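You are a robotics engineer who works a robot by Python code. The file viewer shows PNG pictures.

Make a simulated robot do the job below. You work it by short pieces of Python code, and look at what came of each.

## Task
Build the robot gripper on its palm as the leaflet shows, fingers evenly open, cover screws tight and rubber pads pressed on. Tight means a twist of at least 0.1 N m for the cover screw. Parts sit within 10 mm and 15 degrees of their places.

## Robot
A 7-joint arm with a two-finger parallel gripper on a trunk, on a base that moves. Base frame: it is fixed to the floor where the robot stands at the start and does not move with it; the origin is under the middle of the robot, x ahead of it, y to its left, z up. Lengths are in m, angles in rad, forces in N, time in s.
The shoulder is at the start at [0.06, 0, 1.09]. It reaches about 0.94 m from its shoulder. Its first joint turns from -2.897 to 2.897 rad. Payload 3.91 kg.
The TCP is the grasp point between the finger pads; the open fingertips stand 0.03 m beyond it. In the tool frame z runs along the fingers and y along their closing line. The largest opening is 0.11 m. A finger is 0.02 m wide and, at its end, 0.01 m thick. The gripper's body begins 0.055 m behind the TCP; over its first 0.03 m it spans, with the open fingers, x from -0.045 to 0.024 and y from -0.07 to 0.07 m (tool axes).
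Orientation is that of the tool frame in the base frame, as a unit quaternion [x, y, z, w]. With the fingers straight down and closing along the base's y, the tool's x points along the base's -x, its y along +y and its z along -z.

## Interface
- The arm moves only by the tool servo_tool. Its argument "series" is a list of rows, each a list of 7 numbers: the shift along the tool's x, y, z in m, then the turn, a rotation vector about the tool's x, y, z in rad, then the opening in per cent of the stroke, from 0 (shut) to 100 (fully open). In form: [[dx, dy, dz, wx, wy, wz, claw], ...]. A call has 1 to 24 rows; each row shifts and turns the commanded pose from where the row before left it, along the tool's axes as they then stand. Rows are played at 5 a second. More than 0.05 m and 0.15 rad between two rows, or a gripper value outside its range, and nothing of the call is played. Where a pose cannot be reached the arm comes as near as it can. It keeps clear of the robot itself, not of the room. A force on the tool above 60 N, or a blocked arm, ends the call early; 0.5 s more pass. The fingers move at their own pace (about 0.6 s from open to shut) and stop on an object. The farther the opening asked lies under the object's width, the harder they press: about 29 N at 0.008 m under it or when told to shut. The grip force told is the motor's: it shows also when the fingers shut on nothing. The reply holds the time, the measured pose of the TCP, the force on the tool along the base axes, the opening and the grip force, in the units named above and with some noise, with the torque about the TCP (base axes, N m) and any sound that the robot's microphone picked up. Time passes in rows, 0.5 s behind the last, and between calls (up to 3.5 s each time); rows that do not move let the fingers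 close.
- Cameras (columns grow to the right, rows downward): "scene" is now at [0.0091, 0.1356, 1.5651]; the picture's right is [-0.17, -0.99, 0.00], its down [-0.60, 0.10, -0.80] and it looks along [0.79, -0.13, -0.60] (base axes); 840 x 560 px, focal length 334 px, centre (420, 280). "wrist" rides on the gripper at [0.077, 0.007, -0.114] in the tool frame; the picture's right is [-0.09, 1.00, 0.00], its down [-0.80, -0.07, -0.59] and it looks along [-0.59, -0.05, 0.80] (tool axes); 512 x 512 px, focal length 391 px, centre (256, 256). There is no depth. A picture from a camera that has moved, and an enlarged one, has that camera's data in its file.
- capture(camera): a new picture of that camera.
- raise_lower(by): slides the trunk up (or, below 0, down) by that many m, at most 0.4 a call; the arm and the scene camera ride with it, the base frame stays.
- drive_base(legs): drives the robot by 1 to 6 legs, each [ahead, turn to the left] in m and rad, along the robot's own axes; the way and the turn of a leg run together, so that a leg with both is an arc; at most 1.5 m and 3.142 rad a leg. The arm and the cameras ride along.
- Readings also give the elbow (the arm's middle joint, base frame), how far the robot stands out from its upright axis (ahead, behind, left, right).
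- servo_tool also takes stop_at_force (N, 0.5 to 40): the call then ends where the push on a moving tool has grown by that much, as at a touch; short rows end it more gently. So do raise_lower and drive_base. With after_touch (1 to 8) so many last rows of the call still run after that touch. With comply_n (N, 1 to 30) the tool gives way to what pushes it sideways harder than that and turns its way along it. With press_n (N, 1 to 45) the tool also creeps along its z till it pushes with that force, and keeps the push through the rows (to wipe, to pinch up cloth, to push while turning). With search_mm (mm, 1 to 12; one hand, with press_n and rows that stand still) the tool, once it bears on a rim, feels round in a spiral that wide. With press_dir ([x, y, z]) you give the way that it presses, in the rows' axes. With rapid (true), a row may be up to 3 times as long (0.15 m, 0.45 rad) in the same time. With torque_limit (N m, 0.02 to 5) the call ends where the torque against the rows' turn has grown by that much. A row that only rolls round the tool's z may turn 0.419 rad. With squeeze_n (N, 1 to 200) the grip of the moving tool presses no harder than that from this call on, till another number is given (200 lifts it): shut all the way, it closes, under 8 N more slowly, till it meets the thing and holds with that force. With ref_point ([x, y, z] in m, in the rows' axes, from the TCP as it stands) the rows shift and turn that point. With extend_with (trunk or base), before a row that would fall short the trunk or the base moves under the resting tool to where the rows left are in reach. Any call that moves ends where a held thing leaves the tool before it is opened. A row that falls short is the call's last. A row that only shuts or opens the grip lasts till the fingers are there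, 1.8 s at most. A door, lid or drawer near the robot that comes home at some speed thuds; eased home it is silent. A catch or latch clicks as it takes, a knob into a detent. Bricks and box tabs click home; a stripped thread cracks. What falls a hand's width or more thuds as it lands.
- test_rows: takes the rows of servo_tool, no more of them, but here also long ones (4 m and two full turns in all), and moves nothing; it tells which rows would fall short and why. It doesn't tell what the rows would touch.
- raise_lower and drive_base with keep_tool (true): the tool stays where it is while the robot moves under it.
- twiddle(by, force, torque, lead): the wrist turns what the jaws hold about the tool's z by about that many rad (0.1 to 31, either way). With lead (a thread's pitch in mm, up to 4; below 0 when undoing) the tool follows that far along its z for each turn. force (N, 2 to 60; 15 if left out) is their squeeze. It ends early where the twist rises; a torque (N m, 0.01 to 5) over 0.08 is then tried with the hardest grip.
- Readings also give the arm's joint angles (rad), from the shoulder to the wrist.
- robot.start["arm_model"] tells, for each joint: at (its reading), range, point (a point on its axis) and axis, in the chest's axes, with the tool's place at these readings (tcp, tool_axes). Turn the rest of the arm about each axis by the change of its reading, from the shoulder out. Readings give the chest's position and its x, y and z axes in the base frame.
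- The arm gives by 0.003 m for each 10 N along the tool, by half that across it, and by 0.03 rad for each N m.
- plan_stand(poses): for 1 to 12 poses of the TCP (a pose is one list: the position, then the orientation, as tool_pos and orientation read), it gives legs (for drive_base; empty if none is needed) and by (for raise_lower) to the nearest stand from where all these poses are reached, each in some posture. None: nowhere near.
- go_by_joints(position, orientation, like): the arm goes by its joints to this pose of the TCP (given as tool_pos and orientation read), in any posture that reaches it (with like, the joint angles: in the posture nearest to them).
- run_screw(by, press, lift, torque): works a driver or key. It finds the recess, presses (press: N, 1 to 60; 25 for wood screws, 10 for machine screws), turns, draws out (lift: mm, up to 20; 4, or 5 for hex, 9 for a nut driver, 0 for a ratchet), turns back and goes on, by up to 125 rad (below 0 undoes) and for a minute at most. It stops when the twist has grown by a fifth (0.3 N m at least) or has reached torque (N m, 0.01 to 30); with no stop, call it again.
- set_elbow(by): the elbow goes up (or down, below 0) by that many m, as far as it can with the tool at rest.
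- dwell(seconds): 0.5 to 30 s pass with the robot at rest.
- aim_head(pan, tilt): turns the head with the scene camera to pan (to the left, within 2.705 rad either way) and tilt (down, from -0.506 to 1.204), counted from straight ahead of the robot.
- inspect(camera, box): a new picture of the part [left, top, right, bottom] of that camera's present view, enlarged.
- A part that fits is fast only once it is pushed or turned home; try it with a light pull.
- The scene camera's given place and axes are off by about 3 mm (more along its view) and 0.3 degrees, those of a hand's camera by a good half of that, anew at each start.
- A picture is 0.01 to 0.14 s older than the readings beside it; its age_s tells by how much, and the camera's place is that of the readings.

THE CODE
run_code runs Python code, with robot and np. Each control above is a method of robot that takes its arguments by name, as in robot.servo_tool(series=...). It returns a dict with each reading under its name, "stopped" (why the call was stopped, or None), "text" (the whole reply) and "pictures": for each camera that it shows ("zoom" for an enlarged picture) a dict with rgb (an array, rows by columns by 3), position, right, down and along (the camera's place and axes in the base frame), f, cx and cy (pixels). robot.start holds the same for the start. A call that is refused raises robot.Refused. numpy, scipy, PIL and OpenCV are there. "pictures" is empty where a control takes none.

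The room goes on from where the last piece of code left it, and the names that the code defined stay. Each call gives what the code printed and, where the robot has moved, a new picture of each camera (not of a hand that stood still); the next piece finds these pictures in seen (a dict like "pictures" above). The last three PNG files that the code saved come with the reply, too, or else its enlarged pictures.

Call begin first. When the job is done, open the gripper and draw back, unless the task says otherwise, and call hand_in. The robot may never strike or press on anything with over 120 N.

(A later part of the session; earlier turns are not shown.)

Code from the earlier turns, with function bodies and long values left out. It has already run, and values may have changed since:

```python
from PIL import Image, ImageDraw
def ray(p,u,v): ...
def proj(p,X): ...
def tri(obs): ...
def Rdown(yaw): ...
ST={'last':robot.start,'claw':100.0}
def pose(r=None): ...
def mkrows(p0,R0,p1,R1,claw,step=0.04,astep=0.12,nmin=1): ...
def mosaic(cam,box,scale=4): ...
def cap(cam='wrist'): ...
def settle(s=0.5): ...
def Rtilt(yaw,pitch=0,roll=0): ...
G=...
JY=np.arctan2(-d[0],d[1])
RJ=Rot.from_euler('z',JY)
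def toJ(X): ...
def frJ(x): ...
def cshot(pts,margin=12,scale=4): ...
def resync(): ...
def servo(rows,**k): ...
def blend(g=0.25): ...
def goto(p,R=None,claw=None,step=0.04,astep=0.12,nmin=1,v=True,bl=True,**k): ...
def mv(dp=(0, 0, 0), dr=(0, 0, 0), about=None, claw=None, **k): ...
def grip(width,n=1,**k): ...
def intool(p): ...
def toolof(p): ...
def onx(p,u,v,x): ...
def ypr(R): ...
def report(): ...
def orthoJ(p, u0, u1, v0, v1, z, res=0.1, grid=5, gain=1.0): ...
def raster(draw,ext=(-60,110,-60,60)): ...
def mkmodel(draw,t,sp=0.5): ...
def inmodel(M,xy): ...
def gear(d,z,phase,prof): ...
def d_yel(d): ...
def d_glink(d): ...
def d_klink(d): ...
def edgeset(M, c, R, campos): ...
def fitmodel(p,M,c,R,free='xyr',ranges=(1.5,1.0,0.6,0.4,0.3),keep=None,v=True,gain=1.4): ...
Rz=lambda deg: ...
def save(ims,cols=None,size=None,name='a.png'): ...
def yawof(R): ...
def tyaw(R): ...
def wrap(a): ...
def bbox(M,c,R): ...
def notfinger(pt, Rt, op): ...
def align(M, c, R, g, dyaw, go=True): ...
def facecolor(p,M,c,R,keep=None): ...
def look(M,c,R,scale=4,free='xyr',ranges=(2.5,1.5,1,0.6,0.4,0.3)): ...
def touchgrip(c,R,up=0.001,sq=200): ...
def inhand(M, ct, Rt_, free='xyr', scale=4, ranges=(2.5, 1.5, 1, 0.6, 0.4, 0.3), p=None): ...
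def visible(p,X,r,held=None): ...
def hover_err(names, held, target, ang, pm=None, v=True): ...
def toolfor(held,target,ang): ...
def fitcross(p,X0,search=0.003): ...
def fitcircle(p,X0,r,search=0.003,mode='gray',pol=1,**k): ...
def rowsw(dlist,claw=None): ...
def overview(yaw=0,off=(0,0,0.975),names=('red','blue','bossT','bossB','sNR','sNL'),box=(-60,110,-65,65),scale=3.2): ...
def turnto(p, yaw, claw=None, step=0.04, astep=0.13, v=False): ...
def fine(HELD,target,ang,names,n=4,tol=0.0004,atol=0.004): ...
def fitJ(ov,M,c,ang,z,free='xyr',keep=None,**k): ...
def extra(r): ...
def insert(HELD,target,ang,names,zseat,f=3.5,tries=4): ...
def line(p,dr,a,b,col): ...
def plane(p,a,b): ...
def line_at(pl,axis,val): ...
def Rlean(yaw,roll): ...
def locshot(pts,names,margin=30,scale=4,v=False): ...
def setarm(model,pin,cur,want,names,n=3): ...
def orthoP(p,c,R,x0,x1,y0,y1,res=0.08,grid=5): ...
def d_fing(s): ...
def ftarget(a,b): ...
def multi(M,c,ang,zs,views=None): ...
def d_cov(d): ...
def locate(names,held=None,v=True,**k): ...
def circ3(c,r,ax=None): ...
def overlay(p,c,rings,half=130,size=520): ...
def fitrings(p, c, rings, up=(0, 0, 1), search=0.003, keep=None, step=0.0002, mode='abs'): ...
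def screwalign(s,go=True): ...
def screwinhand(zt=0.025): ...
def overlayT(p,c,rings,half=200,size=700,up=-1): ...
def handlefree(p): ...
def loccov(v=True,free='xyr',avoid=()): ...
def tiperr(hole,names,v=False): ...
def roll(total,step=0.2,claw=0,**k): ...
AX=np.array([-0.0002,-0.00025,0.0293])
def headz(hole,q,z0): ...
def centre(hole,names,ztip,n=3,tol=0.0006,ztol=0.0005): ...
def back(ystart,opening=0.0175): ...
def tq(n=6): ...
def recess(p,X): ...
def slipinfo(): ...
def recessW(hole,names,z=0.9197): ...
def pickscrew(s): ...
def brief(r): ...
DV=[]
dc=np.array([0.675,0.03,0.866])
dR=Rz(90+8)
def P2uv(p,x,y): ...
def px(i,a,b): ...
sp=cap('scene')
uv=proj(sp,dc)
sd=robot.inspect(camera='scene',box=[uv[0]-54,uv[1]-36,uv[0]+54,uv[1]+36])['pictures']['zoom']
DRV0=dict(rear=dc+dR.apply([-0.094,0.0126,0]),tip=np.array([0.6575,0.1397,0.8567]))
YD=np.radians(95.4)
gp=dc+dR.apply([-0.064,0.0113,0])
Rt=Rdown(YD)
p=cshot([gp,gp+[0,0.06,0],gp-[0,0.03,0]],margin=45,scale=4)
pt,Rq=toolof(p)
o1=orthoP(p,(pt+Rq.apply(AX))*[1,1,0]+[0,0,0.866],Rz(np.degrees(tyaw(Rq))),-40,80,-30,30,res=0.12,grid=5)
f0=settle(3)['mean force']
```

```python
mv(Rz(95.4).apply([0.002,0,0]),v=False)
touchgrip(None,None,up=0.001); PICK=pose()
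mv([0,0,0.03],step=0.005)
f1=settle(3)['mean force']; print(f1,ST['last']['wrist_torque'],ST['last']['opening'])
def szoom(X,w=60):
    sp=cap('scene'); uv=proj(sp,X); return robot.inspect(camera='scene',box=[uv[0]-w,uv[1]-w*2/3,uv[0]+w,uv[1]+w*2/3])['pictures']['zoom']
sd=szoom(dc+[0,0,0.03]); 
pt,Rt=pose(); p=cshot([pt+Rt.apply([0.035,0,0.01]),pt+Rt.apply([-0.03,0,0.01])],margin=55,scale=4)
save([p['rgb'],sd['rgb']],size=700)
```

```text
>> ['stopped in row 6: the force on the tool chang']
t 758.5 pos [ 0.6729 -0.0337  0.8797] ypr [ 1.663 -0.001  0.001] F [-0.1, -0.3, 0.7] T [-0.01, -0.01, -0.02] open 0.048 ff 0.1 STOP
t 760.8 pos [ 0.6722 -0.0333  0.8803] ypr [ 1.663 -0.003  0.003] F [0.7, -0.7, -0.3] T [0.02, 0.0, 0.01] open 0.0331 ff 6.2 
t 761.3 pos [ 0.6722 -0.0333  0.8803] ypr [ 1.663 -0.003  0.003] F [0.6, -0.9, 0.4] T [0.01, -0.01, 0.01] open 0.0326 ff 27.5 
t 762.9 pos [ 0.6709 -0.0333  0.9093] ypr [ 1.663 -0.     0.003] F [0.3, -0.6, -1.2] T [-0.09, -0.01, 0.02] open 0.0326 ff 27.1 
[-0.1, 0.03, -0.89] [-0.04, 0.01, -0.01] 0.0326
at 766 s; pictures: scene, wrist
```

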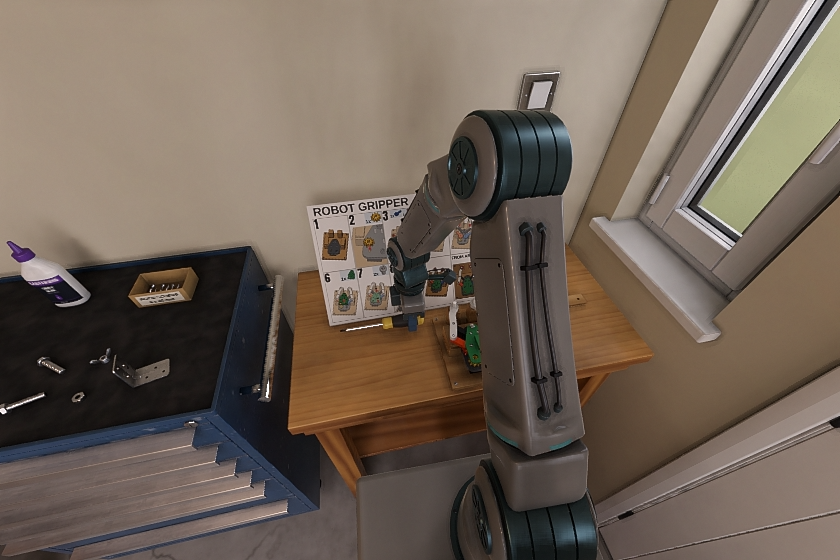

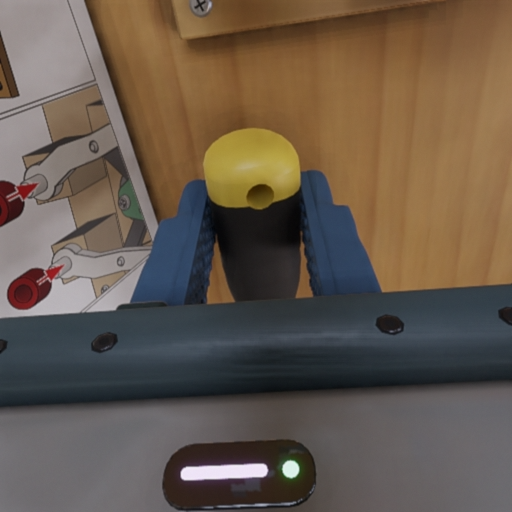

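```python
PIN=np.array([0.0,0.0,0.0145]); LD=0.172
YP=JY+np.pi/2; lean=np.radians(35)
wall=frJ([0.045,-0.062,0.880]); dvec=RJ.apply([0,np.sin(lean),-np.cos(lean)])
pinch=wall-LD*dvec+RJ.apply([0,-0.015,0])
def poseP(pinch,pit): R=Rtilt(YP,np.radians(pit)); return pinch-R.apply(PIN),R
goto([0.61,-0.04,0.96],step=0.012,v=False)
goto([0.60,-0.05,1.09],step=0.015,v=False)
turnto([pinch[0],pinch[1],1.09],YP,step=0.02,v=True); print(ST['last']['joint angles'],ST['last']['elbow'])
pa,Ra=poseP(pinch,52); pb,Rb=poseP(pinch,-35)
rows=mkrows(*ST['cmd'],pa,Ra,0,step=0.1,astep=0.3)+mkrows(pa,Ra,pb,Rb,0,step=0.1,astep=0.2)
print(robot.test_rows(series=rows)['text'])
sd=szoom(pose()[0]+[0,0.05,-0.05],90); save([sd['rgb']])
```

```text
t 773.6 pos [ 0.6394 -0.3478  1.0919] ypr [ 1.705  0.    -0.003] F [-0.7, 0.1, -0.6] T [-0.06, -0.04, 0.02] open 0.0326 ff 26.4 
[0.569, 0.244, 0.024, 1.88, -0.003, 1.016, -2.157] [0.354, -0.2108, 1.4466]
every row is in reach
at 774 s; pictures: scene, wrist, a.png
```

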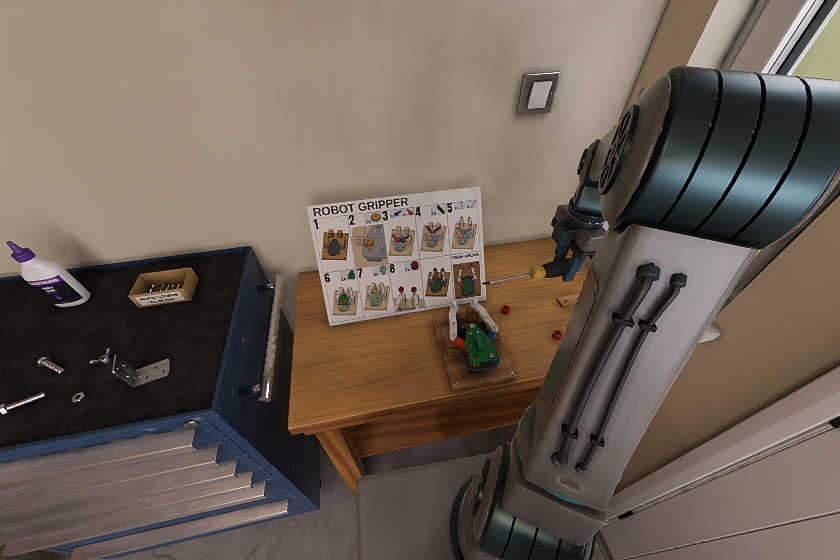

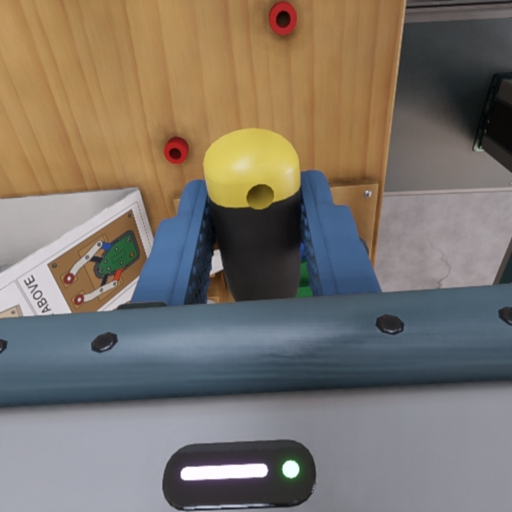

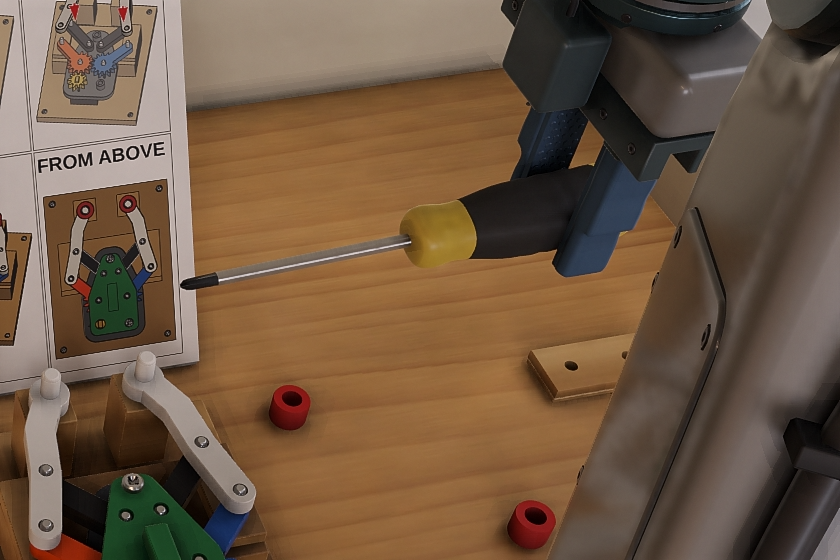

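```python
def onplane(p,u,v,X0,n):
    o,d=ray(p,u,v); return o+d*((X0-o)@n)/(d@n)
print('T screw pred',proj(sd,G['holeT']*[1,1,0]+[0,0,0.9196]),'obs (132,481)')
pt,Rt=pose(); off=np.array([132,481])-proj(sd,G['holeT']*[1,1,0]+[0,0,0.9196])
X=onplane(sd,181-off[0],286-off[1],pt,Rt.apply([0,1,0])); print('tip in tool',Rt.inv().apply(X-pt))
pa,Ra=poseP(pinch+[0,0,0.07],52)
goto(pa,Ra,astep=0.06,step=0.01)
pa,Ra=poseP(pinch,52)
r=goto(pa,Ra,step=0.005,stop_at_force=2.5); settle()
print(ST['last']['joint angles'],ST['last']['elbow'])
sd=szoom(wall+[0,-0.04,0.04],66); pt,Rt=pose()
im=Image.fromarray(sd['rgb']); d_=ImageDraw.Draw(im)
off2=off*sd['f']/ (334.3*840/180)
for X,col in [(wall,(0,255,0)),(wall+RJ.apply([0,-0.015,0]),(255,255,0))]:
    u,v=proj(sd,X)+off2; d_.ellipse([u-3,v-3,u+3,v+3],outline=col)
save([im])
```

```text
T screw pred [124.8039 486.0794] obs (132,481)
tip in tool [-0.1728  0.      0.023 ]
t 777.0 pos [ 0.6427 -0.3368  1.1004] ypr [ 1.701  0.902 -0.005] F [0.4, 0.6, -1.0] T [0.01, 0.0, 0.02] open 0.0326 ff 27.9 
t 780.3 pos [ 0.6425 -0.337   1.0314] ypr [1.703 0.901 0.001] F [-0.2, 1.0, -0.9] T [-0.01, 0.0, -0.02] open 0.0326 ff 27.3 
[0.103, 0.344, -0.063, 2.234, -1.306, 0.897, -0.728] [0.4009, -0.1565, 1.4346]
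at 781 s; pictures: scene, wrist, a.png
```

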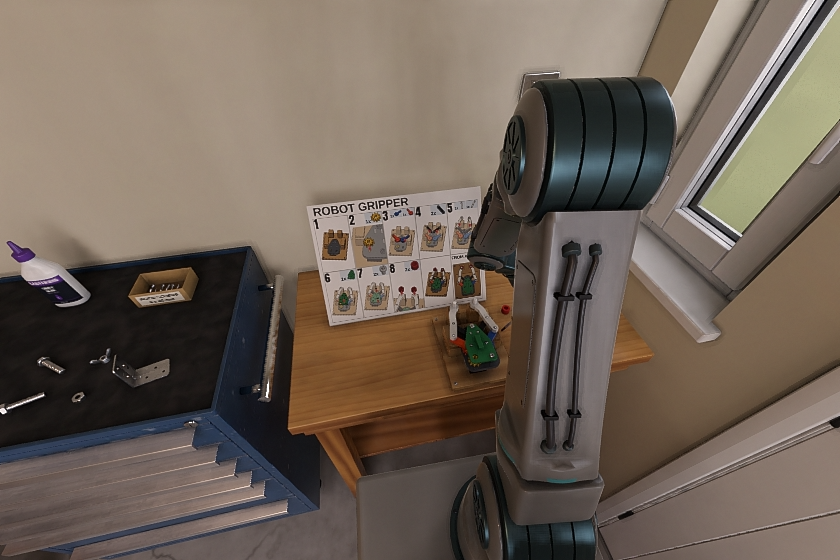

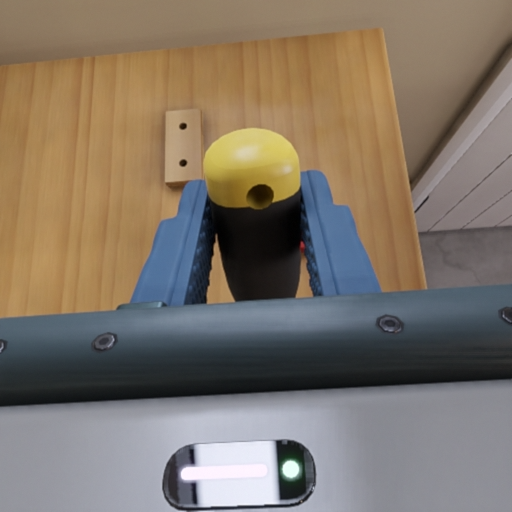

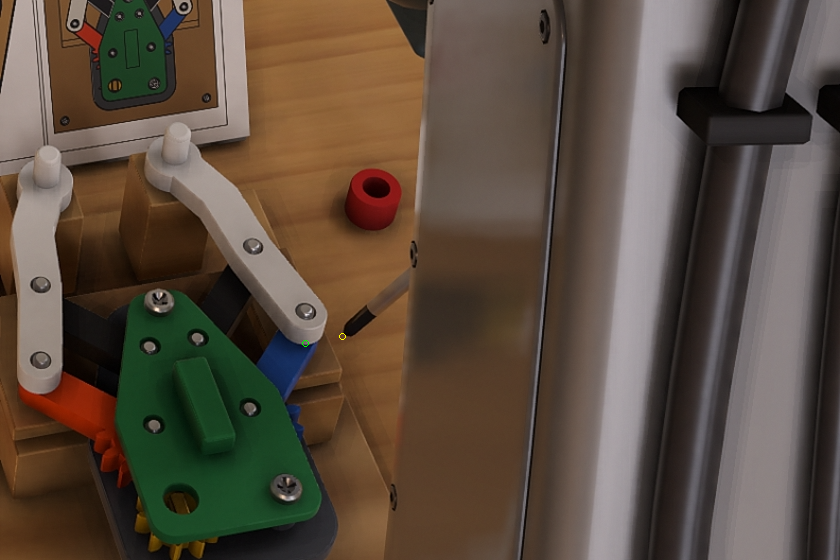

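```python
r=mv(RJ.apply([0,0.014,0]),step=0.003,stop_at_force=3)
def pivot(deg,step=2.5,**k):
    n=int(np.ceil(abs(deg)/step)); r=servo([[0,0,0,0,np.radians(deg)/n,0,0]]*n,ref_point=[float(x) for x in PIN],**k); brief(r); return r
for k in range(3):
    r=pivot(-15,stop_at_force=8)
    if r['stopped']: break
sd=szoom(wall+[0,-0.04,0.04],66); save([sd['rgb']])
```

```text
t 782.3 pos [ 0.6413 -0.3229  1.0301] ypr [ 1.703  0.902 -0.001] F [-0.8, -1.1, -1.2] T [-0.07, 0.01, -0.03] open 0.0326 ff 27.4 
t 783.9 pos [ 0.6424 -0.3268  1.0332] ypr [ 1.703  0.643 -0.001] F [0.1, -0.1, -0.8] T [-0.03, -0.01, 0.02] open 0.0324 ff 25.5 
t 785.5 pos [ 0.6422 -0.3299  1.0355] ypr [ 1.703  0.391 -0.003] F [-0.5, -3.1, 0.0] T [-0.42, 0.02, 0.06] open 0.0313 ff 23.4 
t 787.1 pos [ 0.6409 -0.3348  1.0359] ypr [ 1.708  0.135 -0.006] F [0.3, -3.3, -0.2] T [-0.58, 0.03, 0.05] open 0.0309 ff 28.3
at 787 s; pictures: scene, wrist, a.png
```

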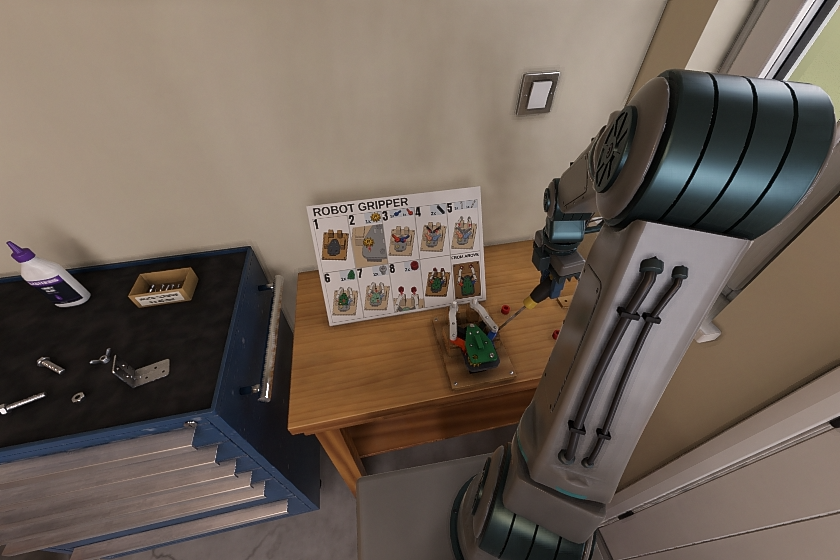

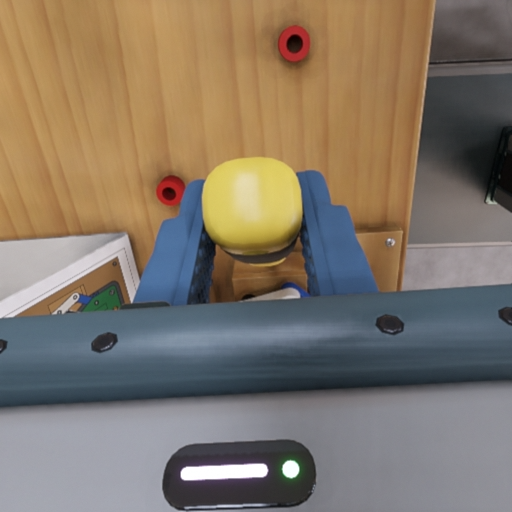

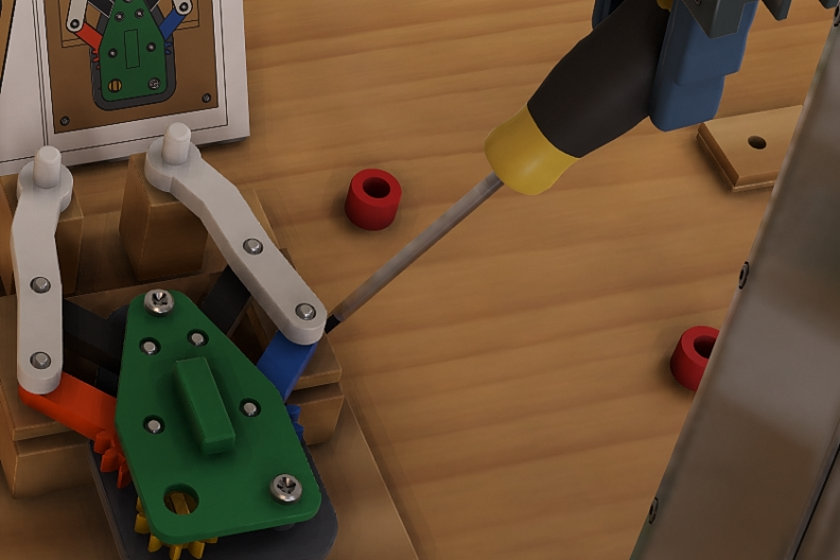

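```python
grip(0,n=2,squeeze_n=15)
for k in range(3):
    r=pivot(-12,stop_at_force=8)
    if r['stopped']: break
sd=szoom(wall+[0,-0.06,0.07],75)
pt,Rt=pose(); hp=intool(cshot([pt+Rt.apply([0,0,0.19]),pt+Rt.apply([0,0,-0.01])],margin=45,scale=4))
save([hp['rgb'],sd['rgb']],size=600)
```

```text
t 787.6 pos [ 0.643  -0.3328  1.0356] ypr [ 1.702  0.125 -0.009] F [0.3, -1.6, -0.9] T [-0.27, 0.0, 0.05] open 0.0314 ff 15.7 
t 789.1 pos [ 0.6427 -0.3352  1.0354] ypr [ 1.701 -0.086 -0.004] F [0.8, -3.0, 0.2] T [-0.32, -0.02, 0.01] open 0.0318 ff 16.4 
t 790.6 pos [ 0.6426 -0.3404  1.0355] ypr [ 1.708 -0.295 -0.009] F [-0.1, -1.7, -1.2] T [-0.33, -0.05, -0.05] open 0.0315 ff 15.5 
t 792.1 pos [ 0.6442 -0.3425  1.0343] ypr [ 1.708 -0.504 -0.006] F [0.1, -1.1, -1.2] T [-0.32, 0.0, 0.02] open 0.0315 ff 15.7
at 792 s; pictures: scene, wrist, a.png
```

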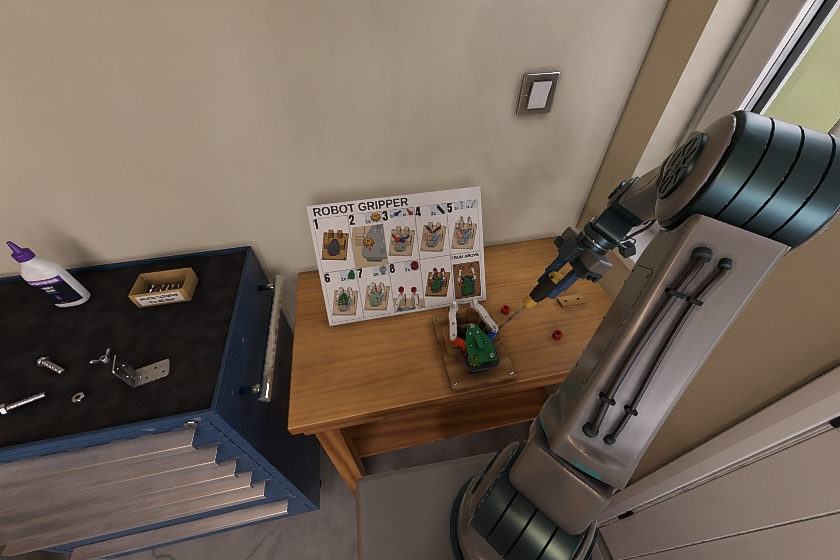

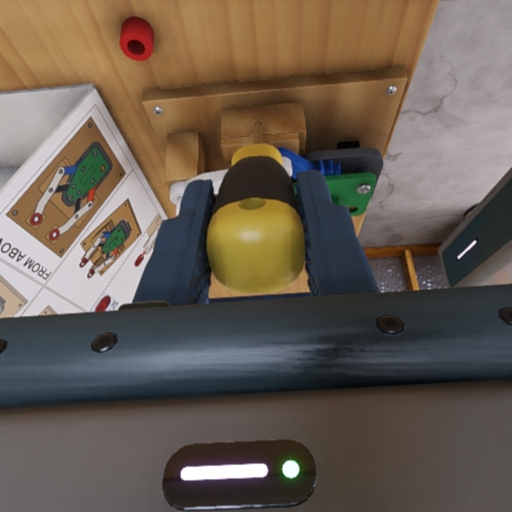

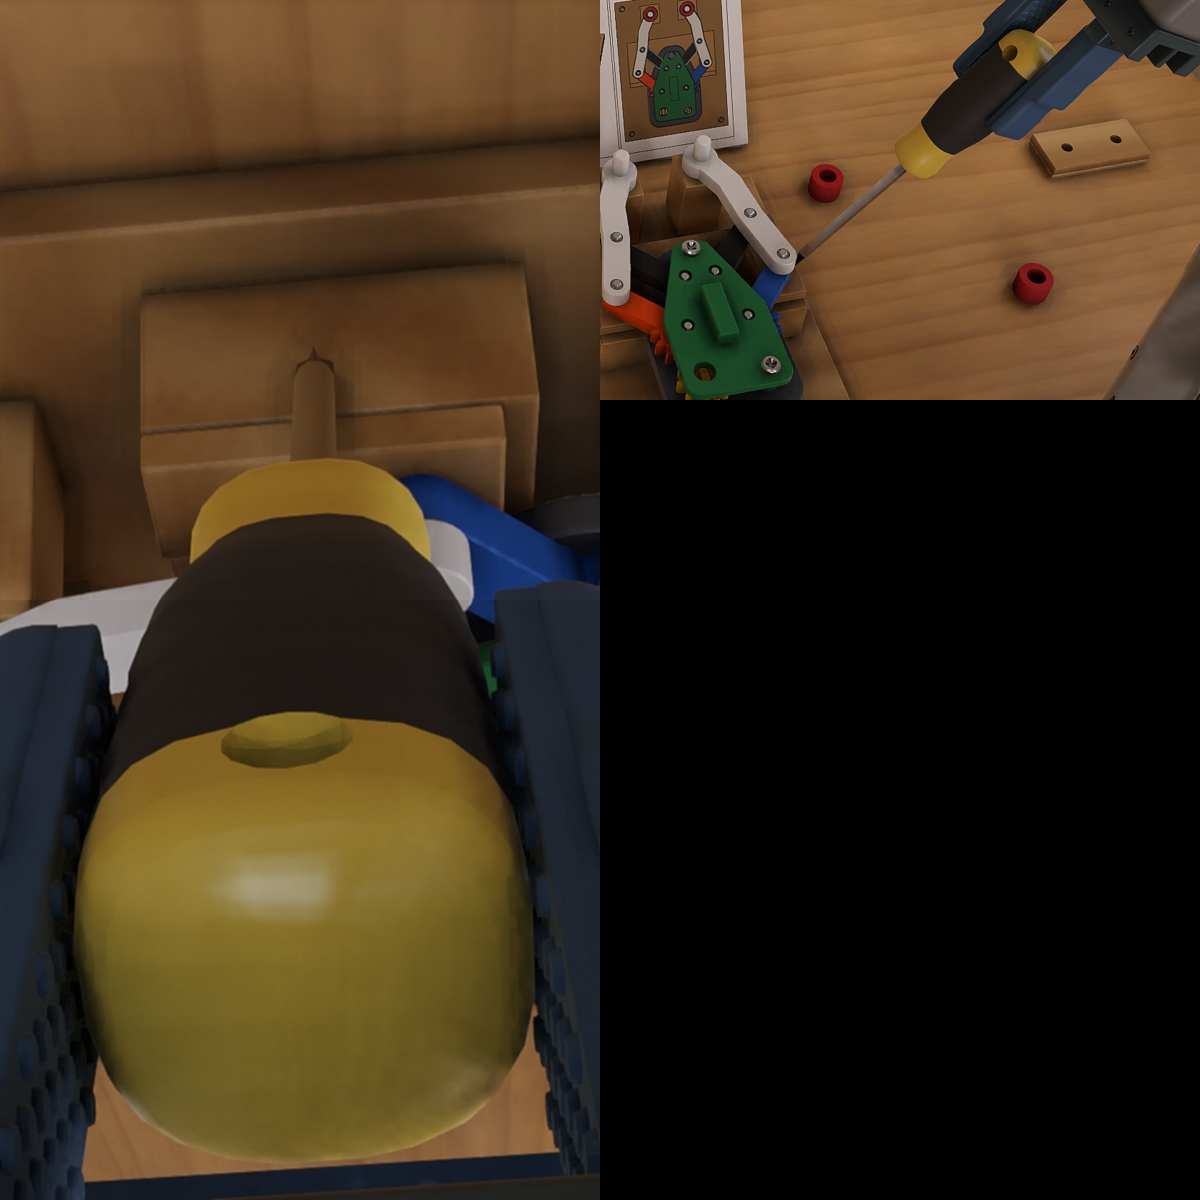

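```python
import inspect as _i
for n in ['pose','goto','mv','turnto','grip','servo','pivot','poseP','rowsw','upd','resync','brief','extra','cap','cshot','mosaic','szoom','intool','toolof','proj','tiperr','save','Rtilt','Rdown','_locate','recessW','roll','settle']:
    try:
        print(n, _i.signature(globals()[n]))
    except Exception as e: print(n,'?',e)
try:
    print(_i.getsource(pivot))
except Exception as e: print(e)
print(ST)
print(pose())
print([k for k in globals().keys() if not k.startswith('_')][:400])
```

```text
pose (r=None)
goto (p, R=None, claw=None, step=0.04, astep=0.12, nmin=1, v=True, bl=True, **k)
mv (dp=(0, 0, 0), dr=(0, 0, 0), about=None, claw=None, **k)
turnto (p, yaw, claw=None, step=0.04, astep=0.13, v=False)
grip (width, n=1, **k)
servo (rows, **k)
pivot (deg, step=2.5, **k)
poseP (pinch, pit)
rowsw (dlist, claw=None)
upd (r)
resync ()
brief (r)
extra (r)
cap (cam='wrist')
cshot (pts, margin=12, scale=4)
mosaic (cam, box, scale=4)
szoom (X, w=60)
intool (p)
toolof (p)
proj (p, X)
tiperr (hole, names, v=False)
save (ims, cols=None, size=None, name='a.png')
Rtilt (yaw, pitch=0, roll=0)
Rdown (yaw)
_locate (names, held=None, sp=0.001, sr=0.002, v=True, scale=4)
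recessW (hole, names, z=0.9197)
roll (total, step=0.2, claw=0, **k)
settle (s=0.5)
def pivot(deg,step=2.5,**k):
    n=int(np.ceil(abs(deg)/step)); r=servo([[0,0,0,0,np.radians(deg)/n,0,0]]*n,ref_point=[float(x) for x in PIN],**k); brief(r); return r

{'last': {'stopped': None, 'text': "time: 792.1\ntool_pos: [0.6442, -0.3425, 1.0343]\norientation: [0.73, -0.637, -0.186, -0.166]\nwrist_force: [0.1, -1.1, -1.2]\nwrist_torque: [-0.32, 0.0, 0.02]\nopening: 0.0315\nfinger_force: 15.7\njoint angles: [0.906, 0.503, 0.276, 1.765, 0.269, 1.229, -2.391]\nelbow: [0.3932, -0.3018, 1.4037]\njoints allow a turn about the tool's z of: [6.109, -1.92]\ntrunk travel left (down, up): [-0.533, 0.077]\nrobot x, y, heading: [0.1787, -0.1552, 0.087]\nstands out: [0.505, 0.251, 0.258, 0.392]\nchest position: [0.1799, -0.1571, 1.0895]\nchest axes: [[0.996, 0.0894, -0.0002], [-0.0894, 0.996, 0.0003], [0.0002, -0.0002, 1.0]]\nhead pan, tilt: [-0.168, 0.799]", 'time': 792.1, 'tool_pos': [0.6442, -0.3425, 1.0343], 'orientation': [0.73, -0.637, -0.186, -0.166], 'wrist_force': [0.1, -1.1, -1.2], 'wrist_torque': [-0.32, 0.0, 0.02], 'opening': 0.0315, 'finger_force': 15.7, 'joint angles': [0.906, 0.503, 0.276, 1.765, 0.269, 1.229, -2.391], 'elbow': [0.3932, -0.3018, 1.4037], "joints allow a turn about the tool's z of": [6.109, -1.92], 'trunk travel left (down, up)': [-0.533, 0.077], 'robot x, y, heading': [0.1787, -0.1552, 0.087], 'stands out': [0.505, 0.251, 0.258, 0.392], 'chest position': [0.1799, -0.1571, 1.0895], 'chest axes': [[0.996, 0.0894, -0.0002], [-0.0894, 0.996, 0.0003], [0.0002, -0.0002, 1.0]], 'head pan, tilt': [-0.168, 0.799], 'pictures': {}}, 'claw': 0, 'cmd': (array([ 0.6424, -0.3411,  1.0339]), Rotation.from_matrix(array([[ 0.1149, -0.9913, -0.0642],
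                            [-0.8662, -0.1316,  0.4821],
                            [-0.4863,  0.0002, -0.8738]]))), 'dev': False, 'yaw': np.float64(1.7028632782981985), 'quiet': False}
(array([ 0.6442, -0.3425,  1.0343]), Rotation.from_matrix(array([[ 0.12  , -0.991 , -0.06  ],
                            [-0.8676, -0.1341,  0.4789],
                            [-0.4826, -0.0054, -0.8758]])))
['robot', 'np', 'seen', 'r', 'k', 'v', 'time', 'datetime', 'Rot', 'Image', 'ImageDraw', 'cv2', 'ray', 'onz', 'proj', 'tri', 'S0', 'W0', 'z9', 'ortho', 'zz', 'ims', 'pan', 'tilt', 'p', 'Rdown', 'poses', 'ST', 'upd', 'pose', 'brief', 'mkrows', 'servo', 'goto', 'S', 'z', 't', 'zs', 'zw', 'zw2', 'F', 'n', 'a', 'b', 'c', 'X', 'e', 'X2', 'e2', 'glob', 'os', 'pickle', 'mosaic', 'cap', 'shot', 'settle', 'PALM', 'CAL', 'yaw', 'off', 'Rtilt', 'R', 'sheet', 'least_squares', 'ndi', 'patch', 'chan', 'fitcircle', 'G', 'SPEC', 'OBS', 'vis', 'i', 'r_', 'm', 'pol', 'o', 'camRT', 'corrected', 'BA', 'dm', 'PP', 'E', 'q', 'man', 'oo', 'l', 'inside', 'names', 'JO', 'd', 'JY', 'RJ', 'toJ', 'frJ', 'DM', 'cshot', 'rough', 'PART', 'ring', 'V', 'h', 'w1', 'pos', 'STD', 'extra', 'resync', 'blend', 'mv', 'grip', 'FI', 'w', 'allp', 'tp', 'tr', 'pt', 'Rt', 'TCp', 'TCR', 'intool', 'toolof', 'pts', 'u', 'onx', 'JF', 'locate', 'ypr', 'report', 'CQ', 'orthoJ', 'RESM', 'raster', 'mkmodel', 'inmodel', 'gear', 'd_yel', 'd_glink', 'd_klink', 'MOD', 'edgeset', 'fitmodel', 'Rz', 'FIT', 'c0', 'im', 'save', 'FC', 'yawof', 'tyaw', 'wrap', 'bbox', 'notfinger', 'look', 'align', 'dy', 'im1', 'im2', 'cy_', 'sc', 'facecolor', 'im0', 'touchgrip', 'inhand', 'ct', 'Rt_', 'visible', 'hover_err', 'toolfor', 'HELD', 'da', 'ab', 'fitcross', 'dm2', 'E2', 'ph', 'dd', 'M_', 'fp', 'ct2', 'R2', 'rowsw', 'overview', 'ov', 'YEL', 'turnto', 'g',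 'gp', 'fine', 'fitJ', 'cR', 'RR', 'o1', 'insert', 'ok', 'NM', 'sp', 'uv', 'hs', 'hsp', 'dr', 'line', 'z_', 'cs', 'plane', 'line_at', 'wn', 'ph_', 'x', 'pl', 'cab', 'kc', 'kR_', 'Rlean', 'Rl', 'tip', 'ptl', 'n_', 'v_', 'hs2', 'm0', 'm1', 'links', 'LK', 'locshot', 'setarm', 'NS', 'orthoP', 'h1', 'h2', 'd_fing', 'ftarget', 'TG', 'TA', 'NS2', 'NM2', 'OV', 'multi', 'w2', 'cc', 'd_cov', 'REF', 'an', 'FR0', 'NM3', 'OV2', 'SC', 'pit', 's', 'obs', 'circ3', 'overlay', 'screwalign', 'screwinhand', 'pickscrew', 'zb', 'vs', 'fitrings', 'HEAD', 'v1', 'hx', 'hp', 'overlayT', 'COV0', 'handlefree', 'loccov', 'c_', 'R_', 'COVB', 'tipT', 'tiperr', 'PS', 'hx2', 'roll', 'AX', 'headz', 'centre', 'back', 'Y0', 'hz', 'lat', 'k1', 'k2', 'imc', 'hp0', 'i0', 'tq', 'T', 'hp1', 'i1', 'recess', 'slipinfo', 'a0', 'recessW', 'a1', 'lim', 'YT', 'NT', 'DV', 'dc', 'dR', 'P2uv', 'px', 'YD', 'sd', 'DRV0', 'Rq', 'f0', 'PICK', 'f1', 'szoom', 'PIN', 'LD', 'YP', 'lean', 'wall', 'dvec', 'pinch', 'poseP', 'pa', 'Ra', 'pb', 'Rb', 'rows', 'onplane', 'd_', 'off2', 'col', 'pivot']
at 792 s; pictures: none, as the robot has not moved
```

```python
w=cap('wrist'); s=cap('scene')
save([w['rgb'],s['rgb']])
```

```text
at 792 s; pictures: a.png
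```

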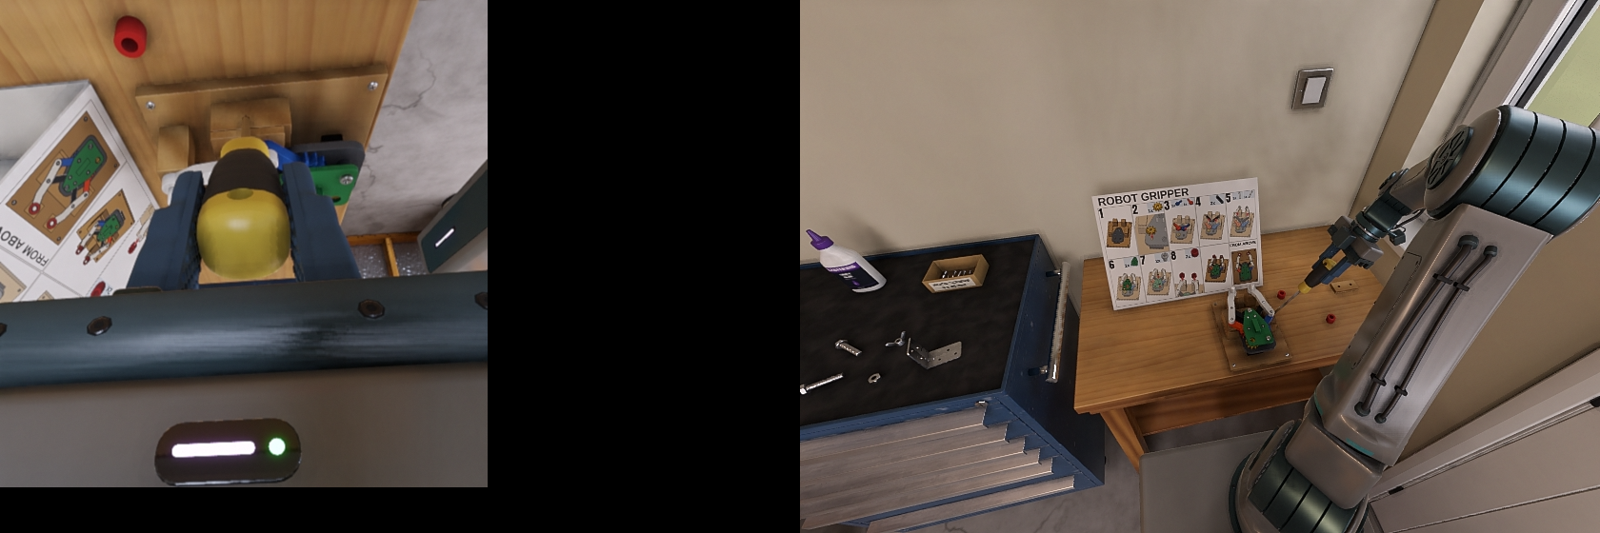

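```python
hp=intool(mosaic('wrist',[215,85,300,170],6))
print(hp['rgb'].shape)
for X in [(0,0,0.187),(-0.01,0,0.187),(-0.02,0,0.186),(0,0,0.12),(0,0,0.085)]:
    print(X,proj(hp,np.array(X)).round(1))
sd=szoom(wall,40)
print(wall, proj(sd,wall))
save([hp['rgb'],sd['rgb']])
```

```text
(512, 512, 3)
(0, 0, 0.187) [249.9  64.1]
(-0.01, 0, 0.187) [256.9 148.2]
(-0.02, 0, 0.186) [263.7 231.4]
(0, 0, 0.12) [250.2 242.9]
(0, 0, 0.085) [250.5 373.8]
[ 0.6281 -0.2352  0.88  ] [420.2427 280.0565]
at 792 s; pictures: a.png
```

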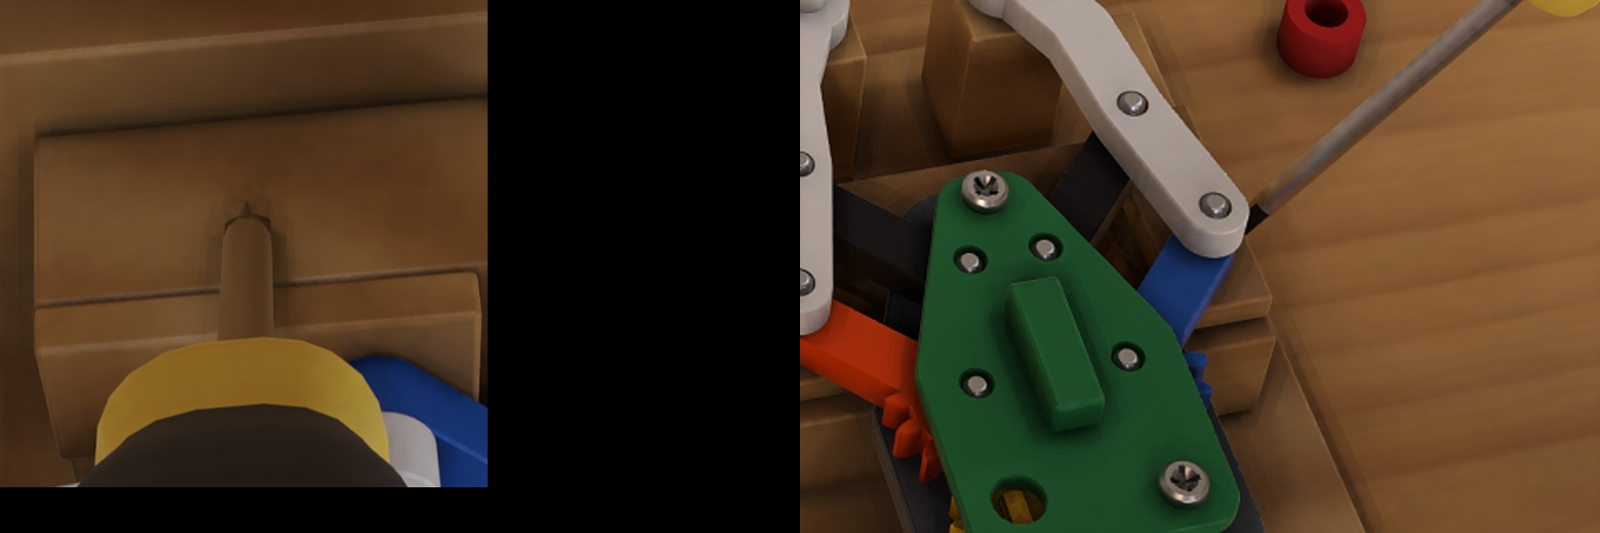

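```python
def tipfrom(hp,u,v,L=None):
    L=L or LD; o,d=ray(hp,u,v); b=(o-PIN)@d; c=(o-PIN)@(o-PIN)-L*L
    t=-b+np.sqrt(b*b-c); X=o+t*d; return X,np.degrees(np.arctan2(X[0]-PIN[0],X[2]-PIN[2]))
print(tipfrom(hp,258,213))
pivot(-4.5)
hp=intool(mosaic('wrist',[215,75,300,160],6))
for X in [(0,0,0.187),(-0.01,0,0.187)]:
    print(X,proj(hp,np.array(X)).round(1))
Image.fromarray(hp['rgb']).resize((1024,1024),Image.BICUBIC).save('a.png')
```

```text
(array([-0.0175, -0.0005,  0.1856]), np.float64(-5.846104040751027))
t 792.9 pos [ 0.6436 -0.3433  1.0337] ypr [ 1.705 -0.58  -0.005] F [0.9, -2.7, -0.2] T [-0.35, -0.13, -0.02] open 0.0313 ff 15.4 
(0, 0, 0.187) [249.9 124.4]
(-0.01, 0, 0.187) [256.9 208.5]
at 793 s; pictures: scene, wrist, a.png
```

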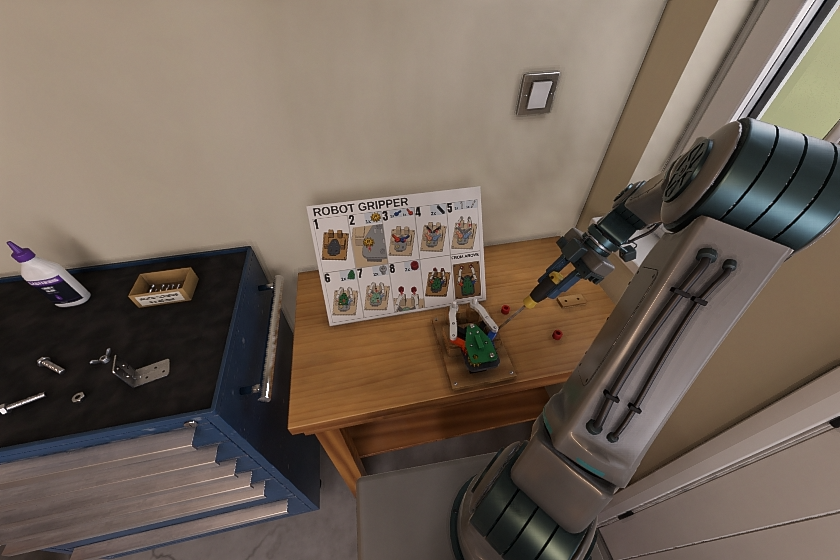

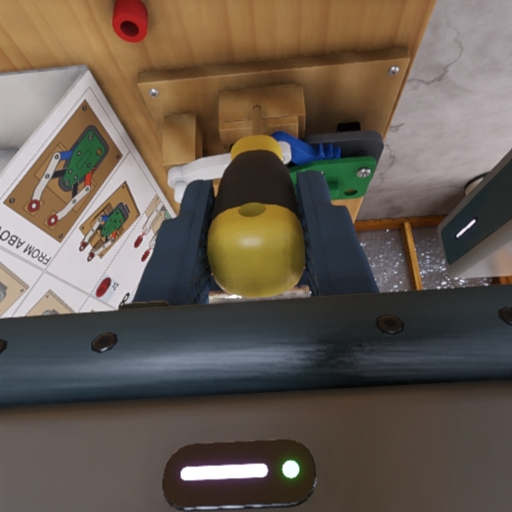

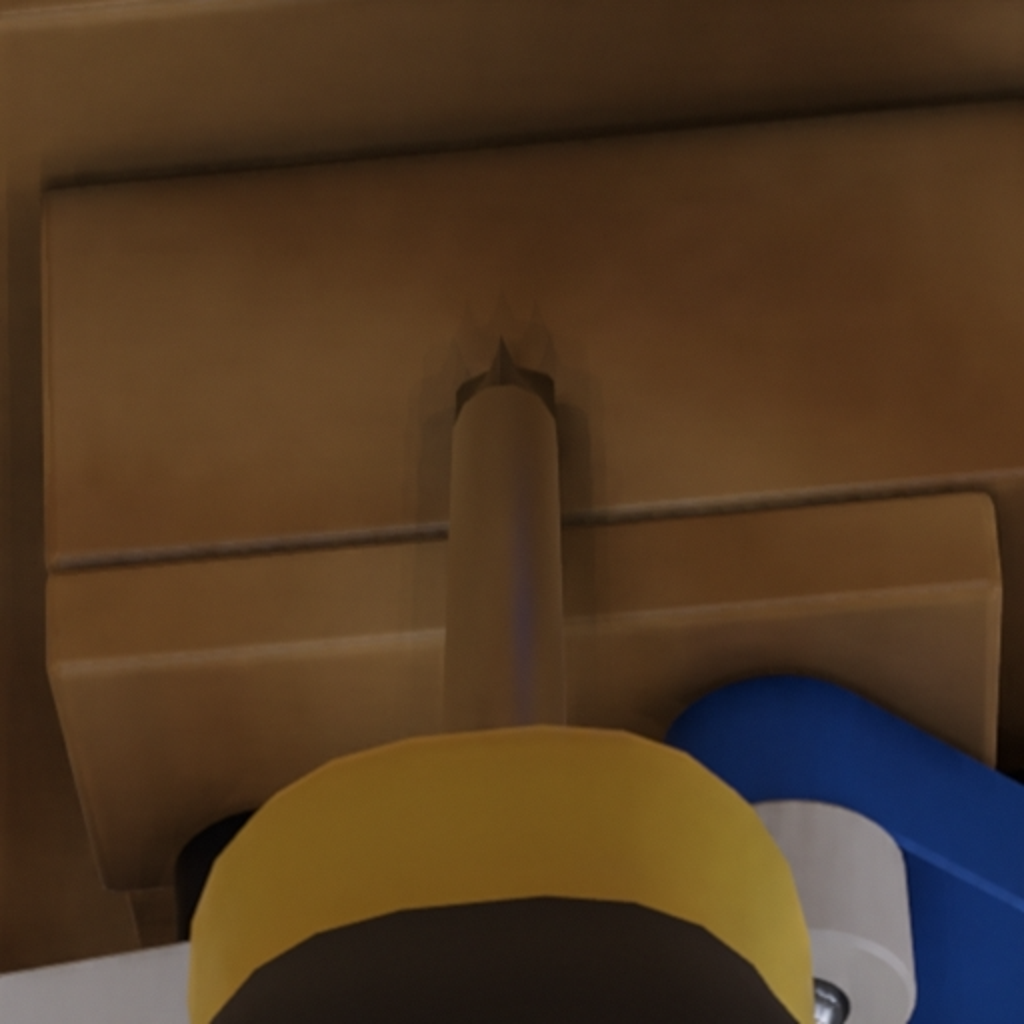

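```python
print(tipfrom(hp,252,181))
pivot(-2.3)
grip(0,2,squeeze_n=200)
r=mv(RJ.apply([0,-0.008,0.002]))
settle(0.5)
hp=intool(mosaic('wrist',[215,75,300,160],6))
for X in [(0,0,0.187),(-0.01,0,0.187)]:
    print(X,proj(hp,np.array(X)).round(1))
Image.fromarray(hp['rgb']).resize((1024,1024),Image.BICUBIC).save('a.png')
```

```text
(array([-0.0065, -0.0003,  0.1864]), np.float64(-2.1626920586325205))
t 793.4 pos [ 0.6441 -0.3436  1.0332] ypr [ 1.705 -0.621 -0.006] F [0.3, -1.5, -1.6] T [-0.29, -0.05, -0.01] open 0.0312 ff 16.1 
t 793.9 pos [ 0.644  -0.3427  1.0341] ypr [ 1.706 -0.625 -0.008] F [0.7, -1.4, -1.3] T [-0.28, -0.02, 0.03] open 0.0309 ff 28.0 
t 794.6 pos [ 0.643  -0.3509  1.0351] ypr [ 1.706 -0.631 -0.008] F [0.0, 0.5, -0.4] T [-0.06, 0.02, -0.01] open 0.0309 ff 27.7 
(0, 0, 0.187) [249.9 124.4]
(-0.01, 0, 0.187) [256.9 208.5]
at 795 s; pictures: scene, wrist, a.png
```

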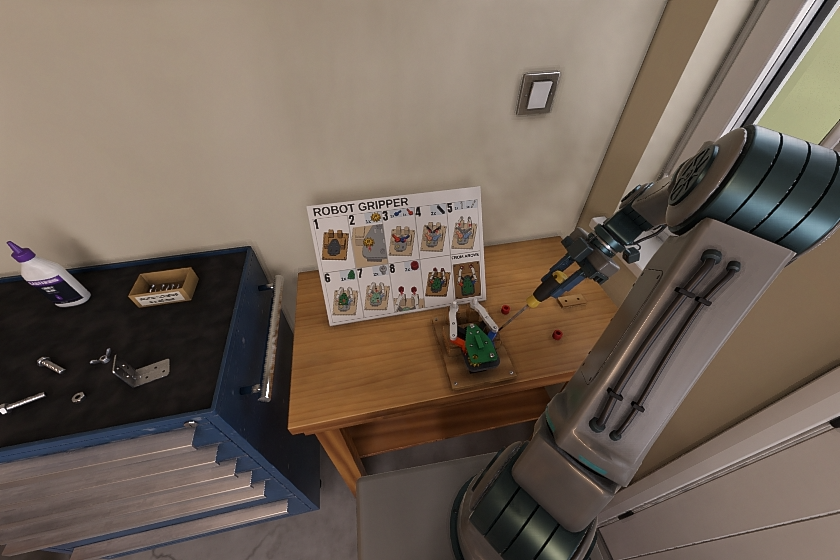

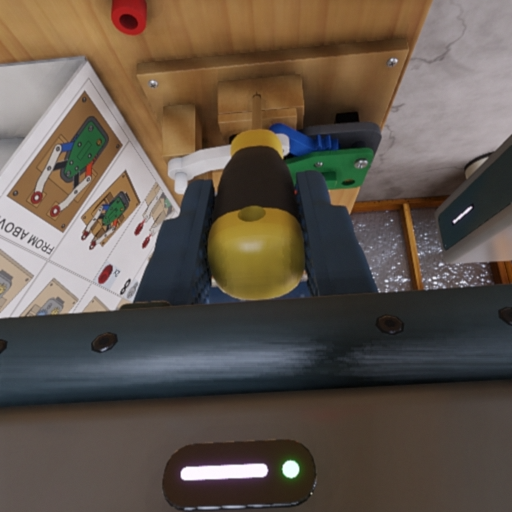

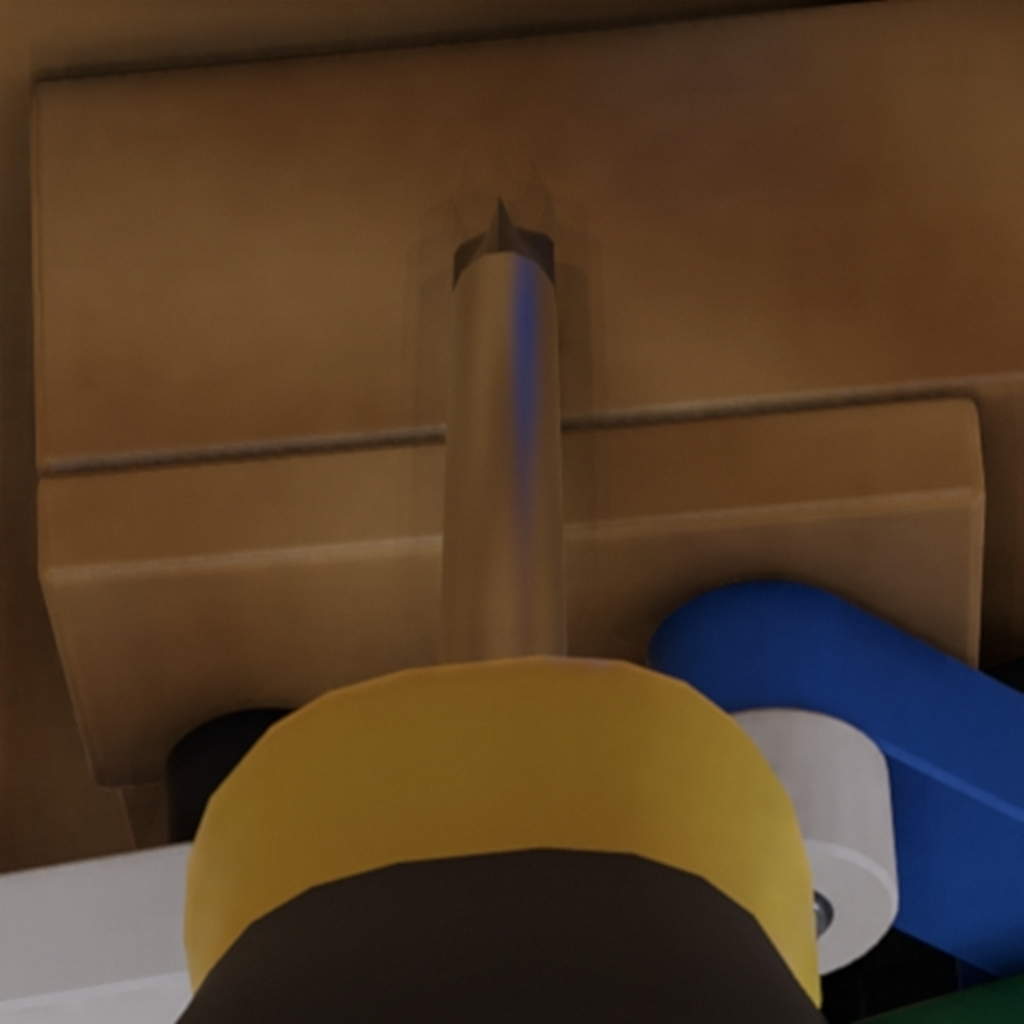

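```python
print(tipfrom(hp,251.5,110))
tipT=np.array([0.0017,0.0003,0.1865])
r=mv(RJ.apply([0,-0.025,0.0]))
r=mv([0,0,0.08])
p,R=ST['cmd']; t=p+R.apply(tipT); print('tip',t, toJ(t))
R1=Rdown(YP); t1=t.copy(); t1[2]=0.96
p1=t1-R1.apply(tipT)
rows=mkrows(p,R,p1,R1,0,0.03,0.1)
print(robot.test_rows(series=rows)['text'])
```

```text
(array([0.0018, 0.0003, 0.1865]), np.float64(0.5884191622077297))
t 795.7 pos [ 0.6463 -0.3753  1.0344] ypr [ 1.708 -0.628 -0.009] F [-0.8, -0.5, -1.1] T [-0.07, 0.01, -0.02] open 0.0309 ff 27.6 
t 796.6 pos [ 0.6473 -0.3752  1.1137] ypr [ 1.7   -0.624  0.002] F [0.4, 0.3, -1.3] T [-0.02, 0.0, 0.02] open 0.0309 ff 28.0 
tip [ 0.6324 -0.2682  0.9629] [ 0.0449 -0.0953  0.9629]
every row is in reach
at 797 s; pictures: scene, wrist
```

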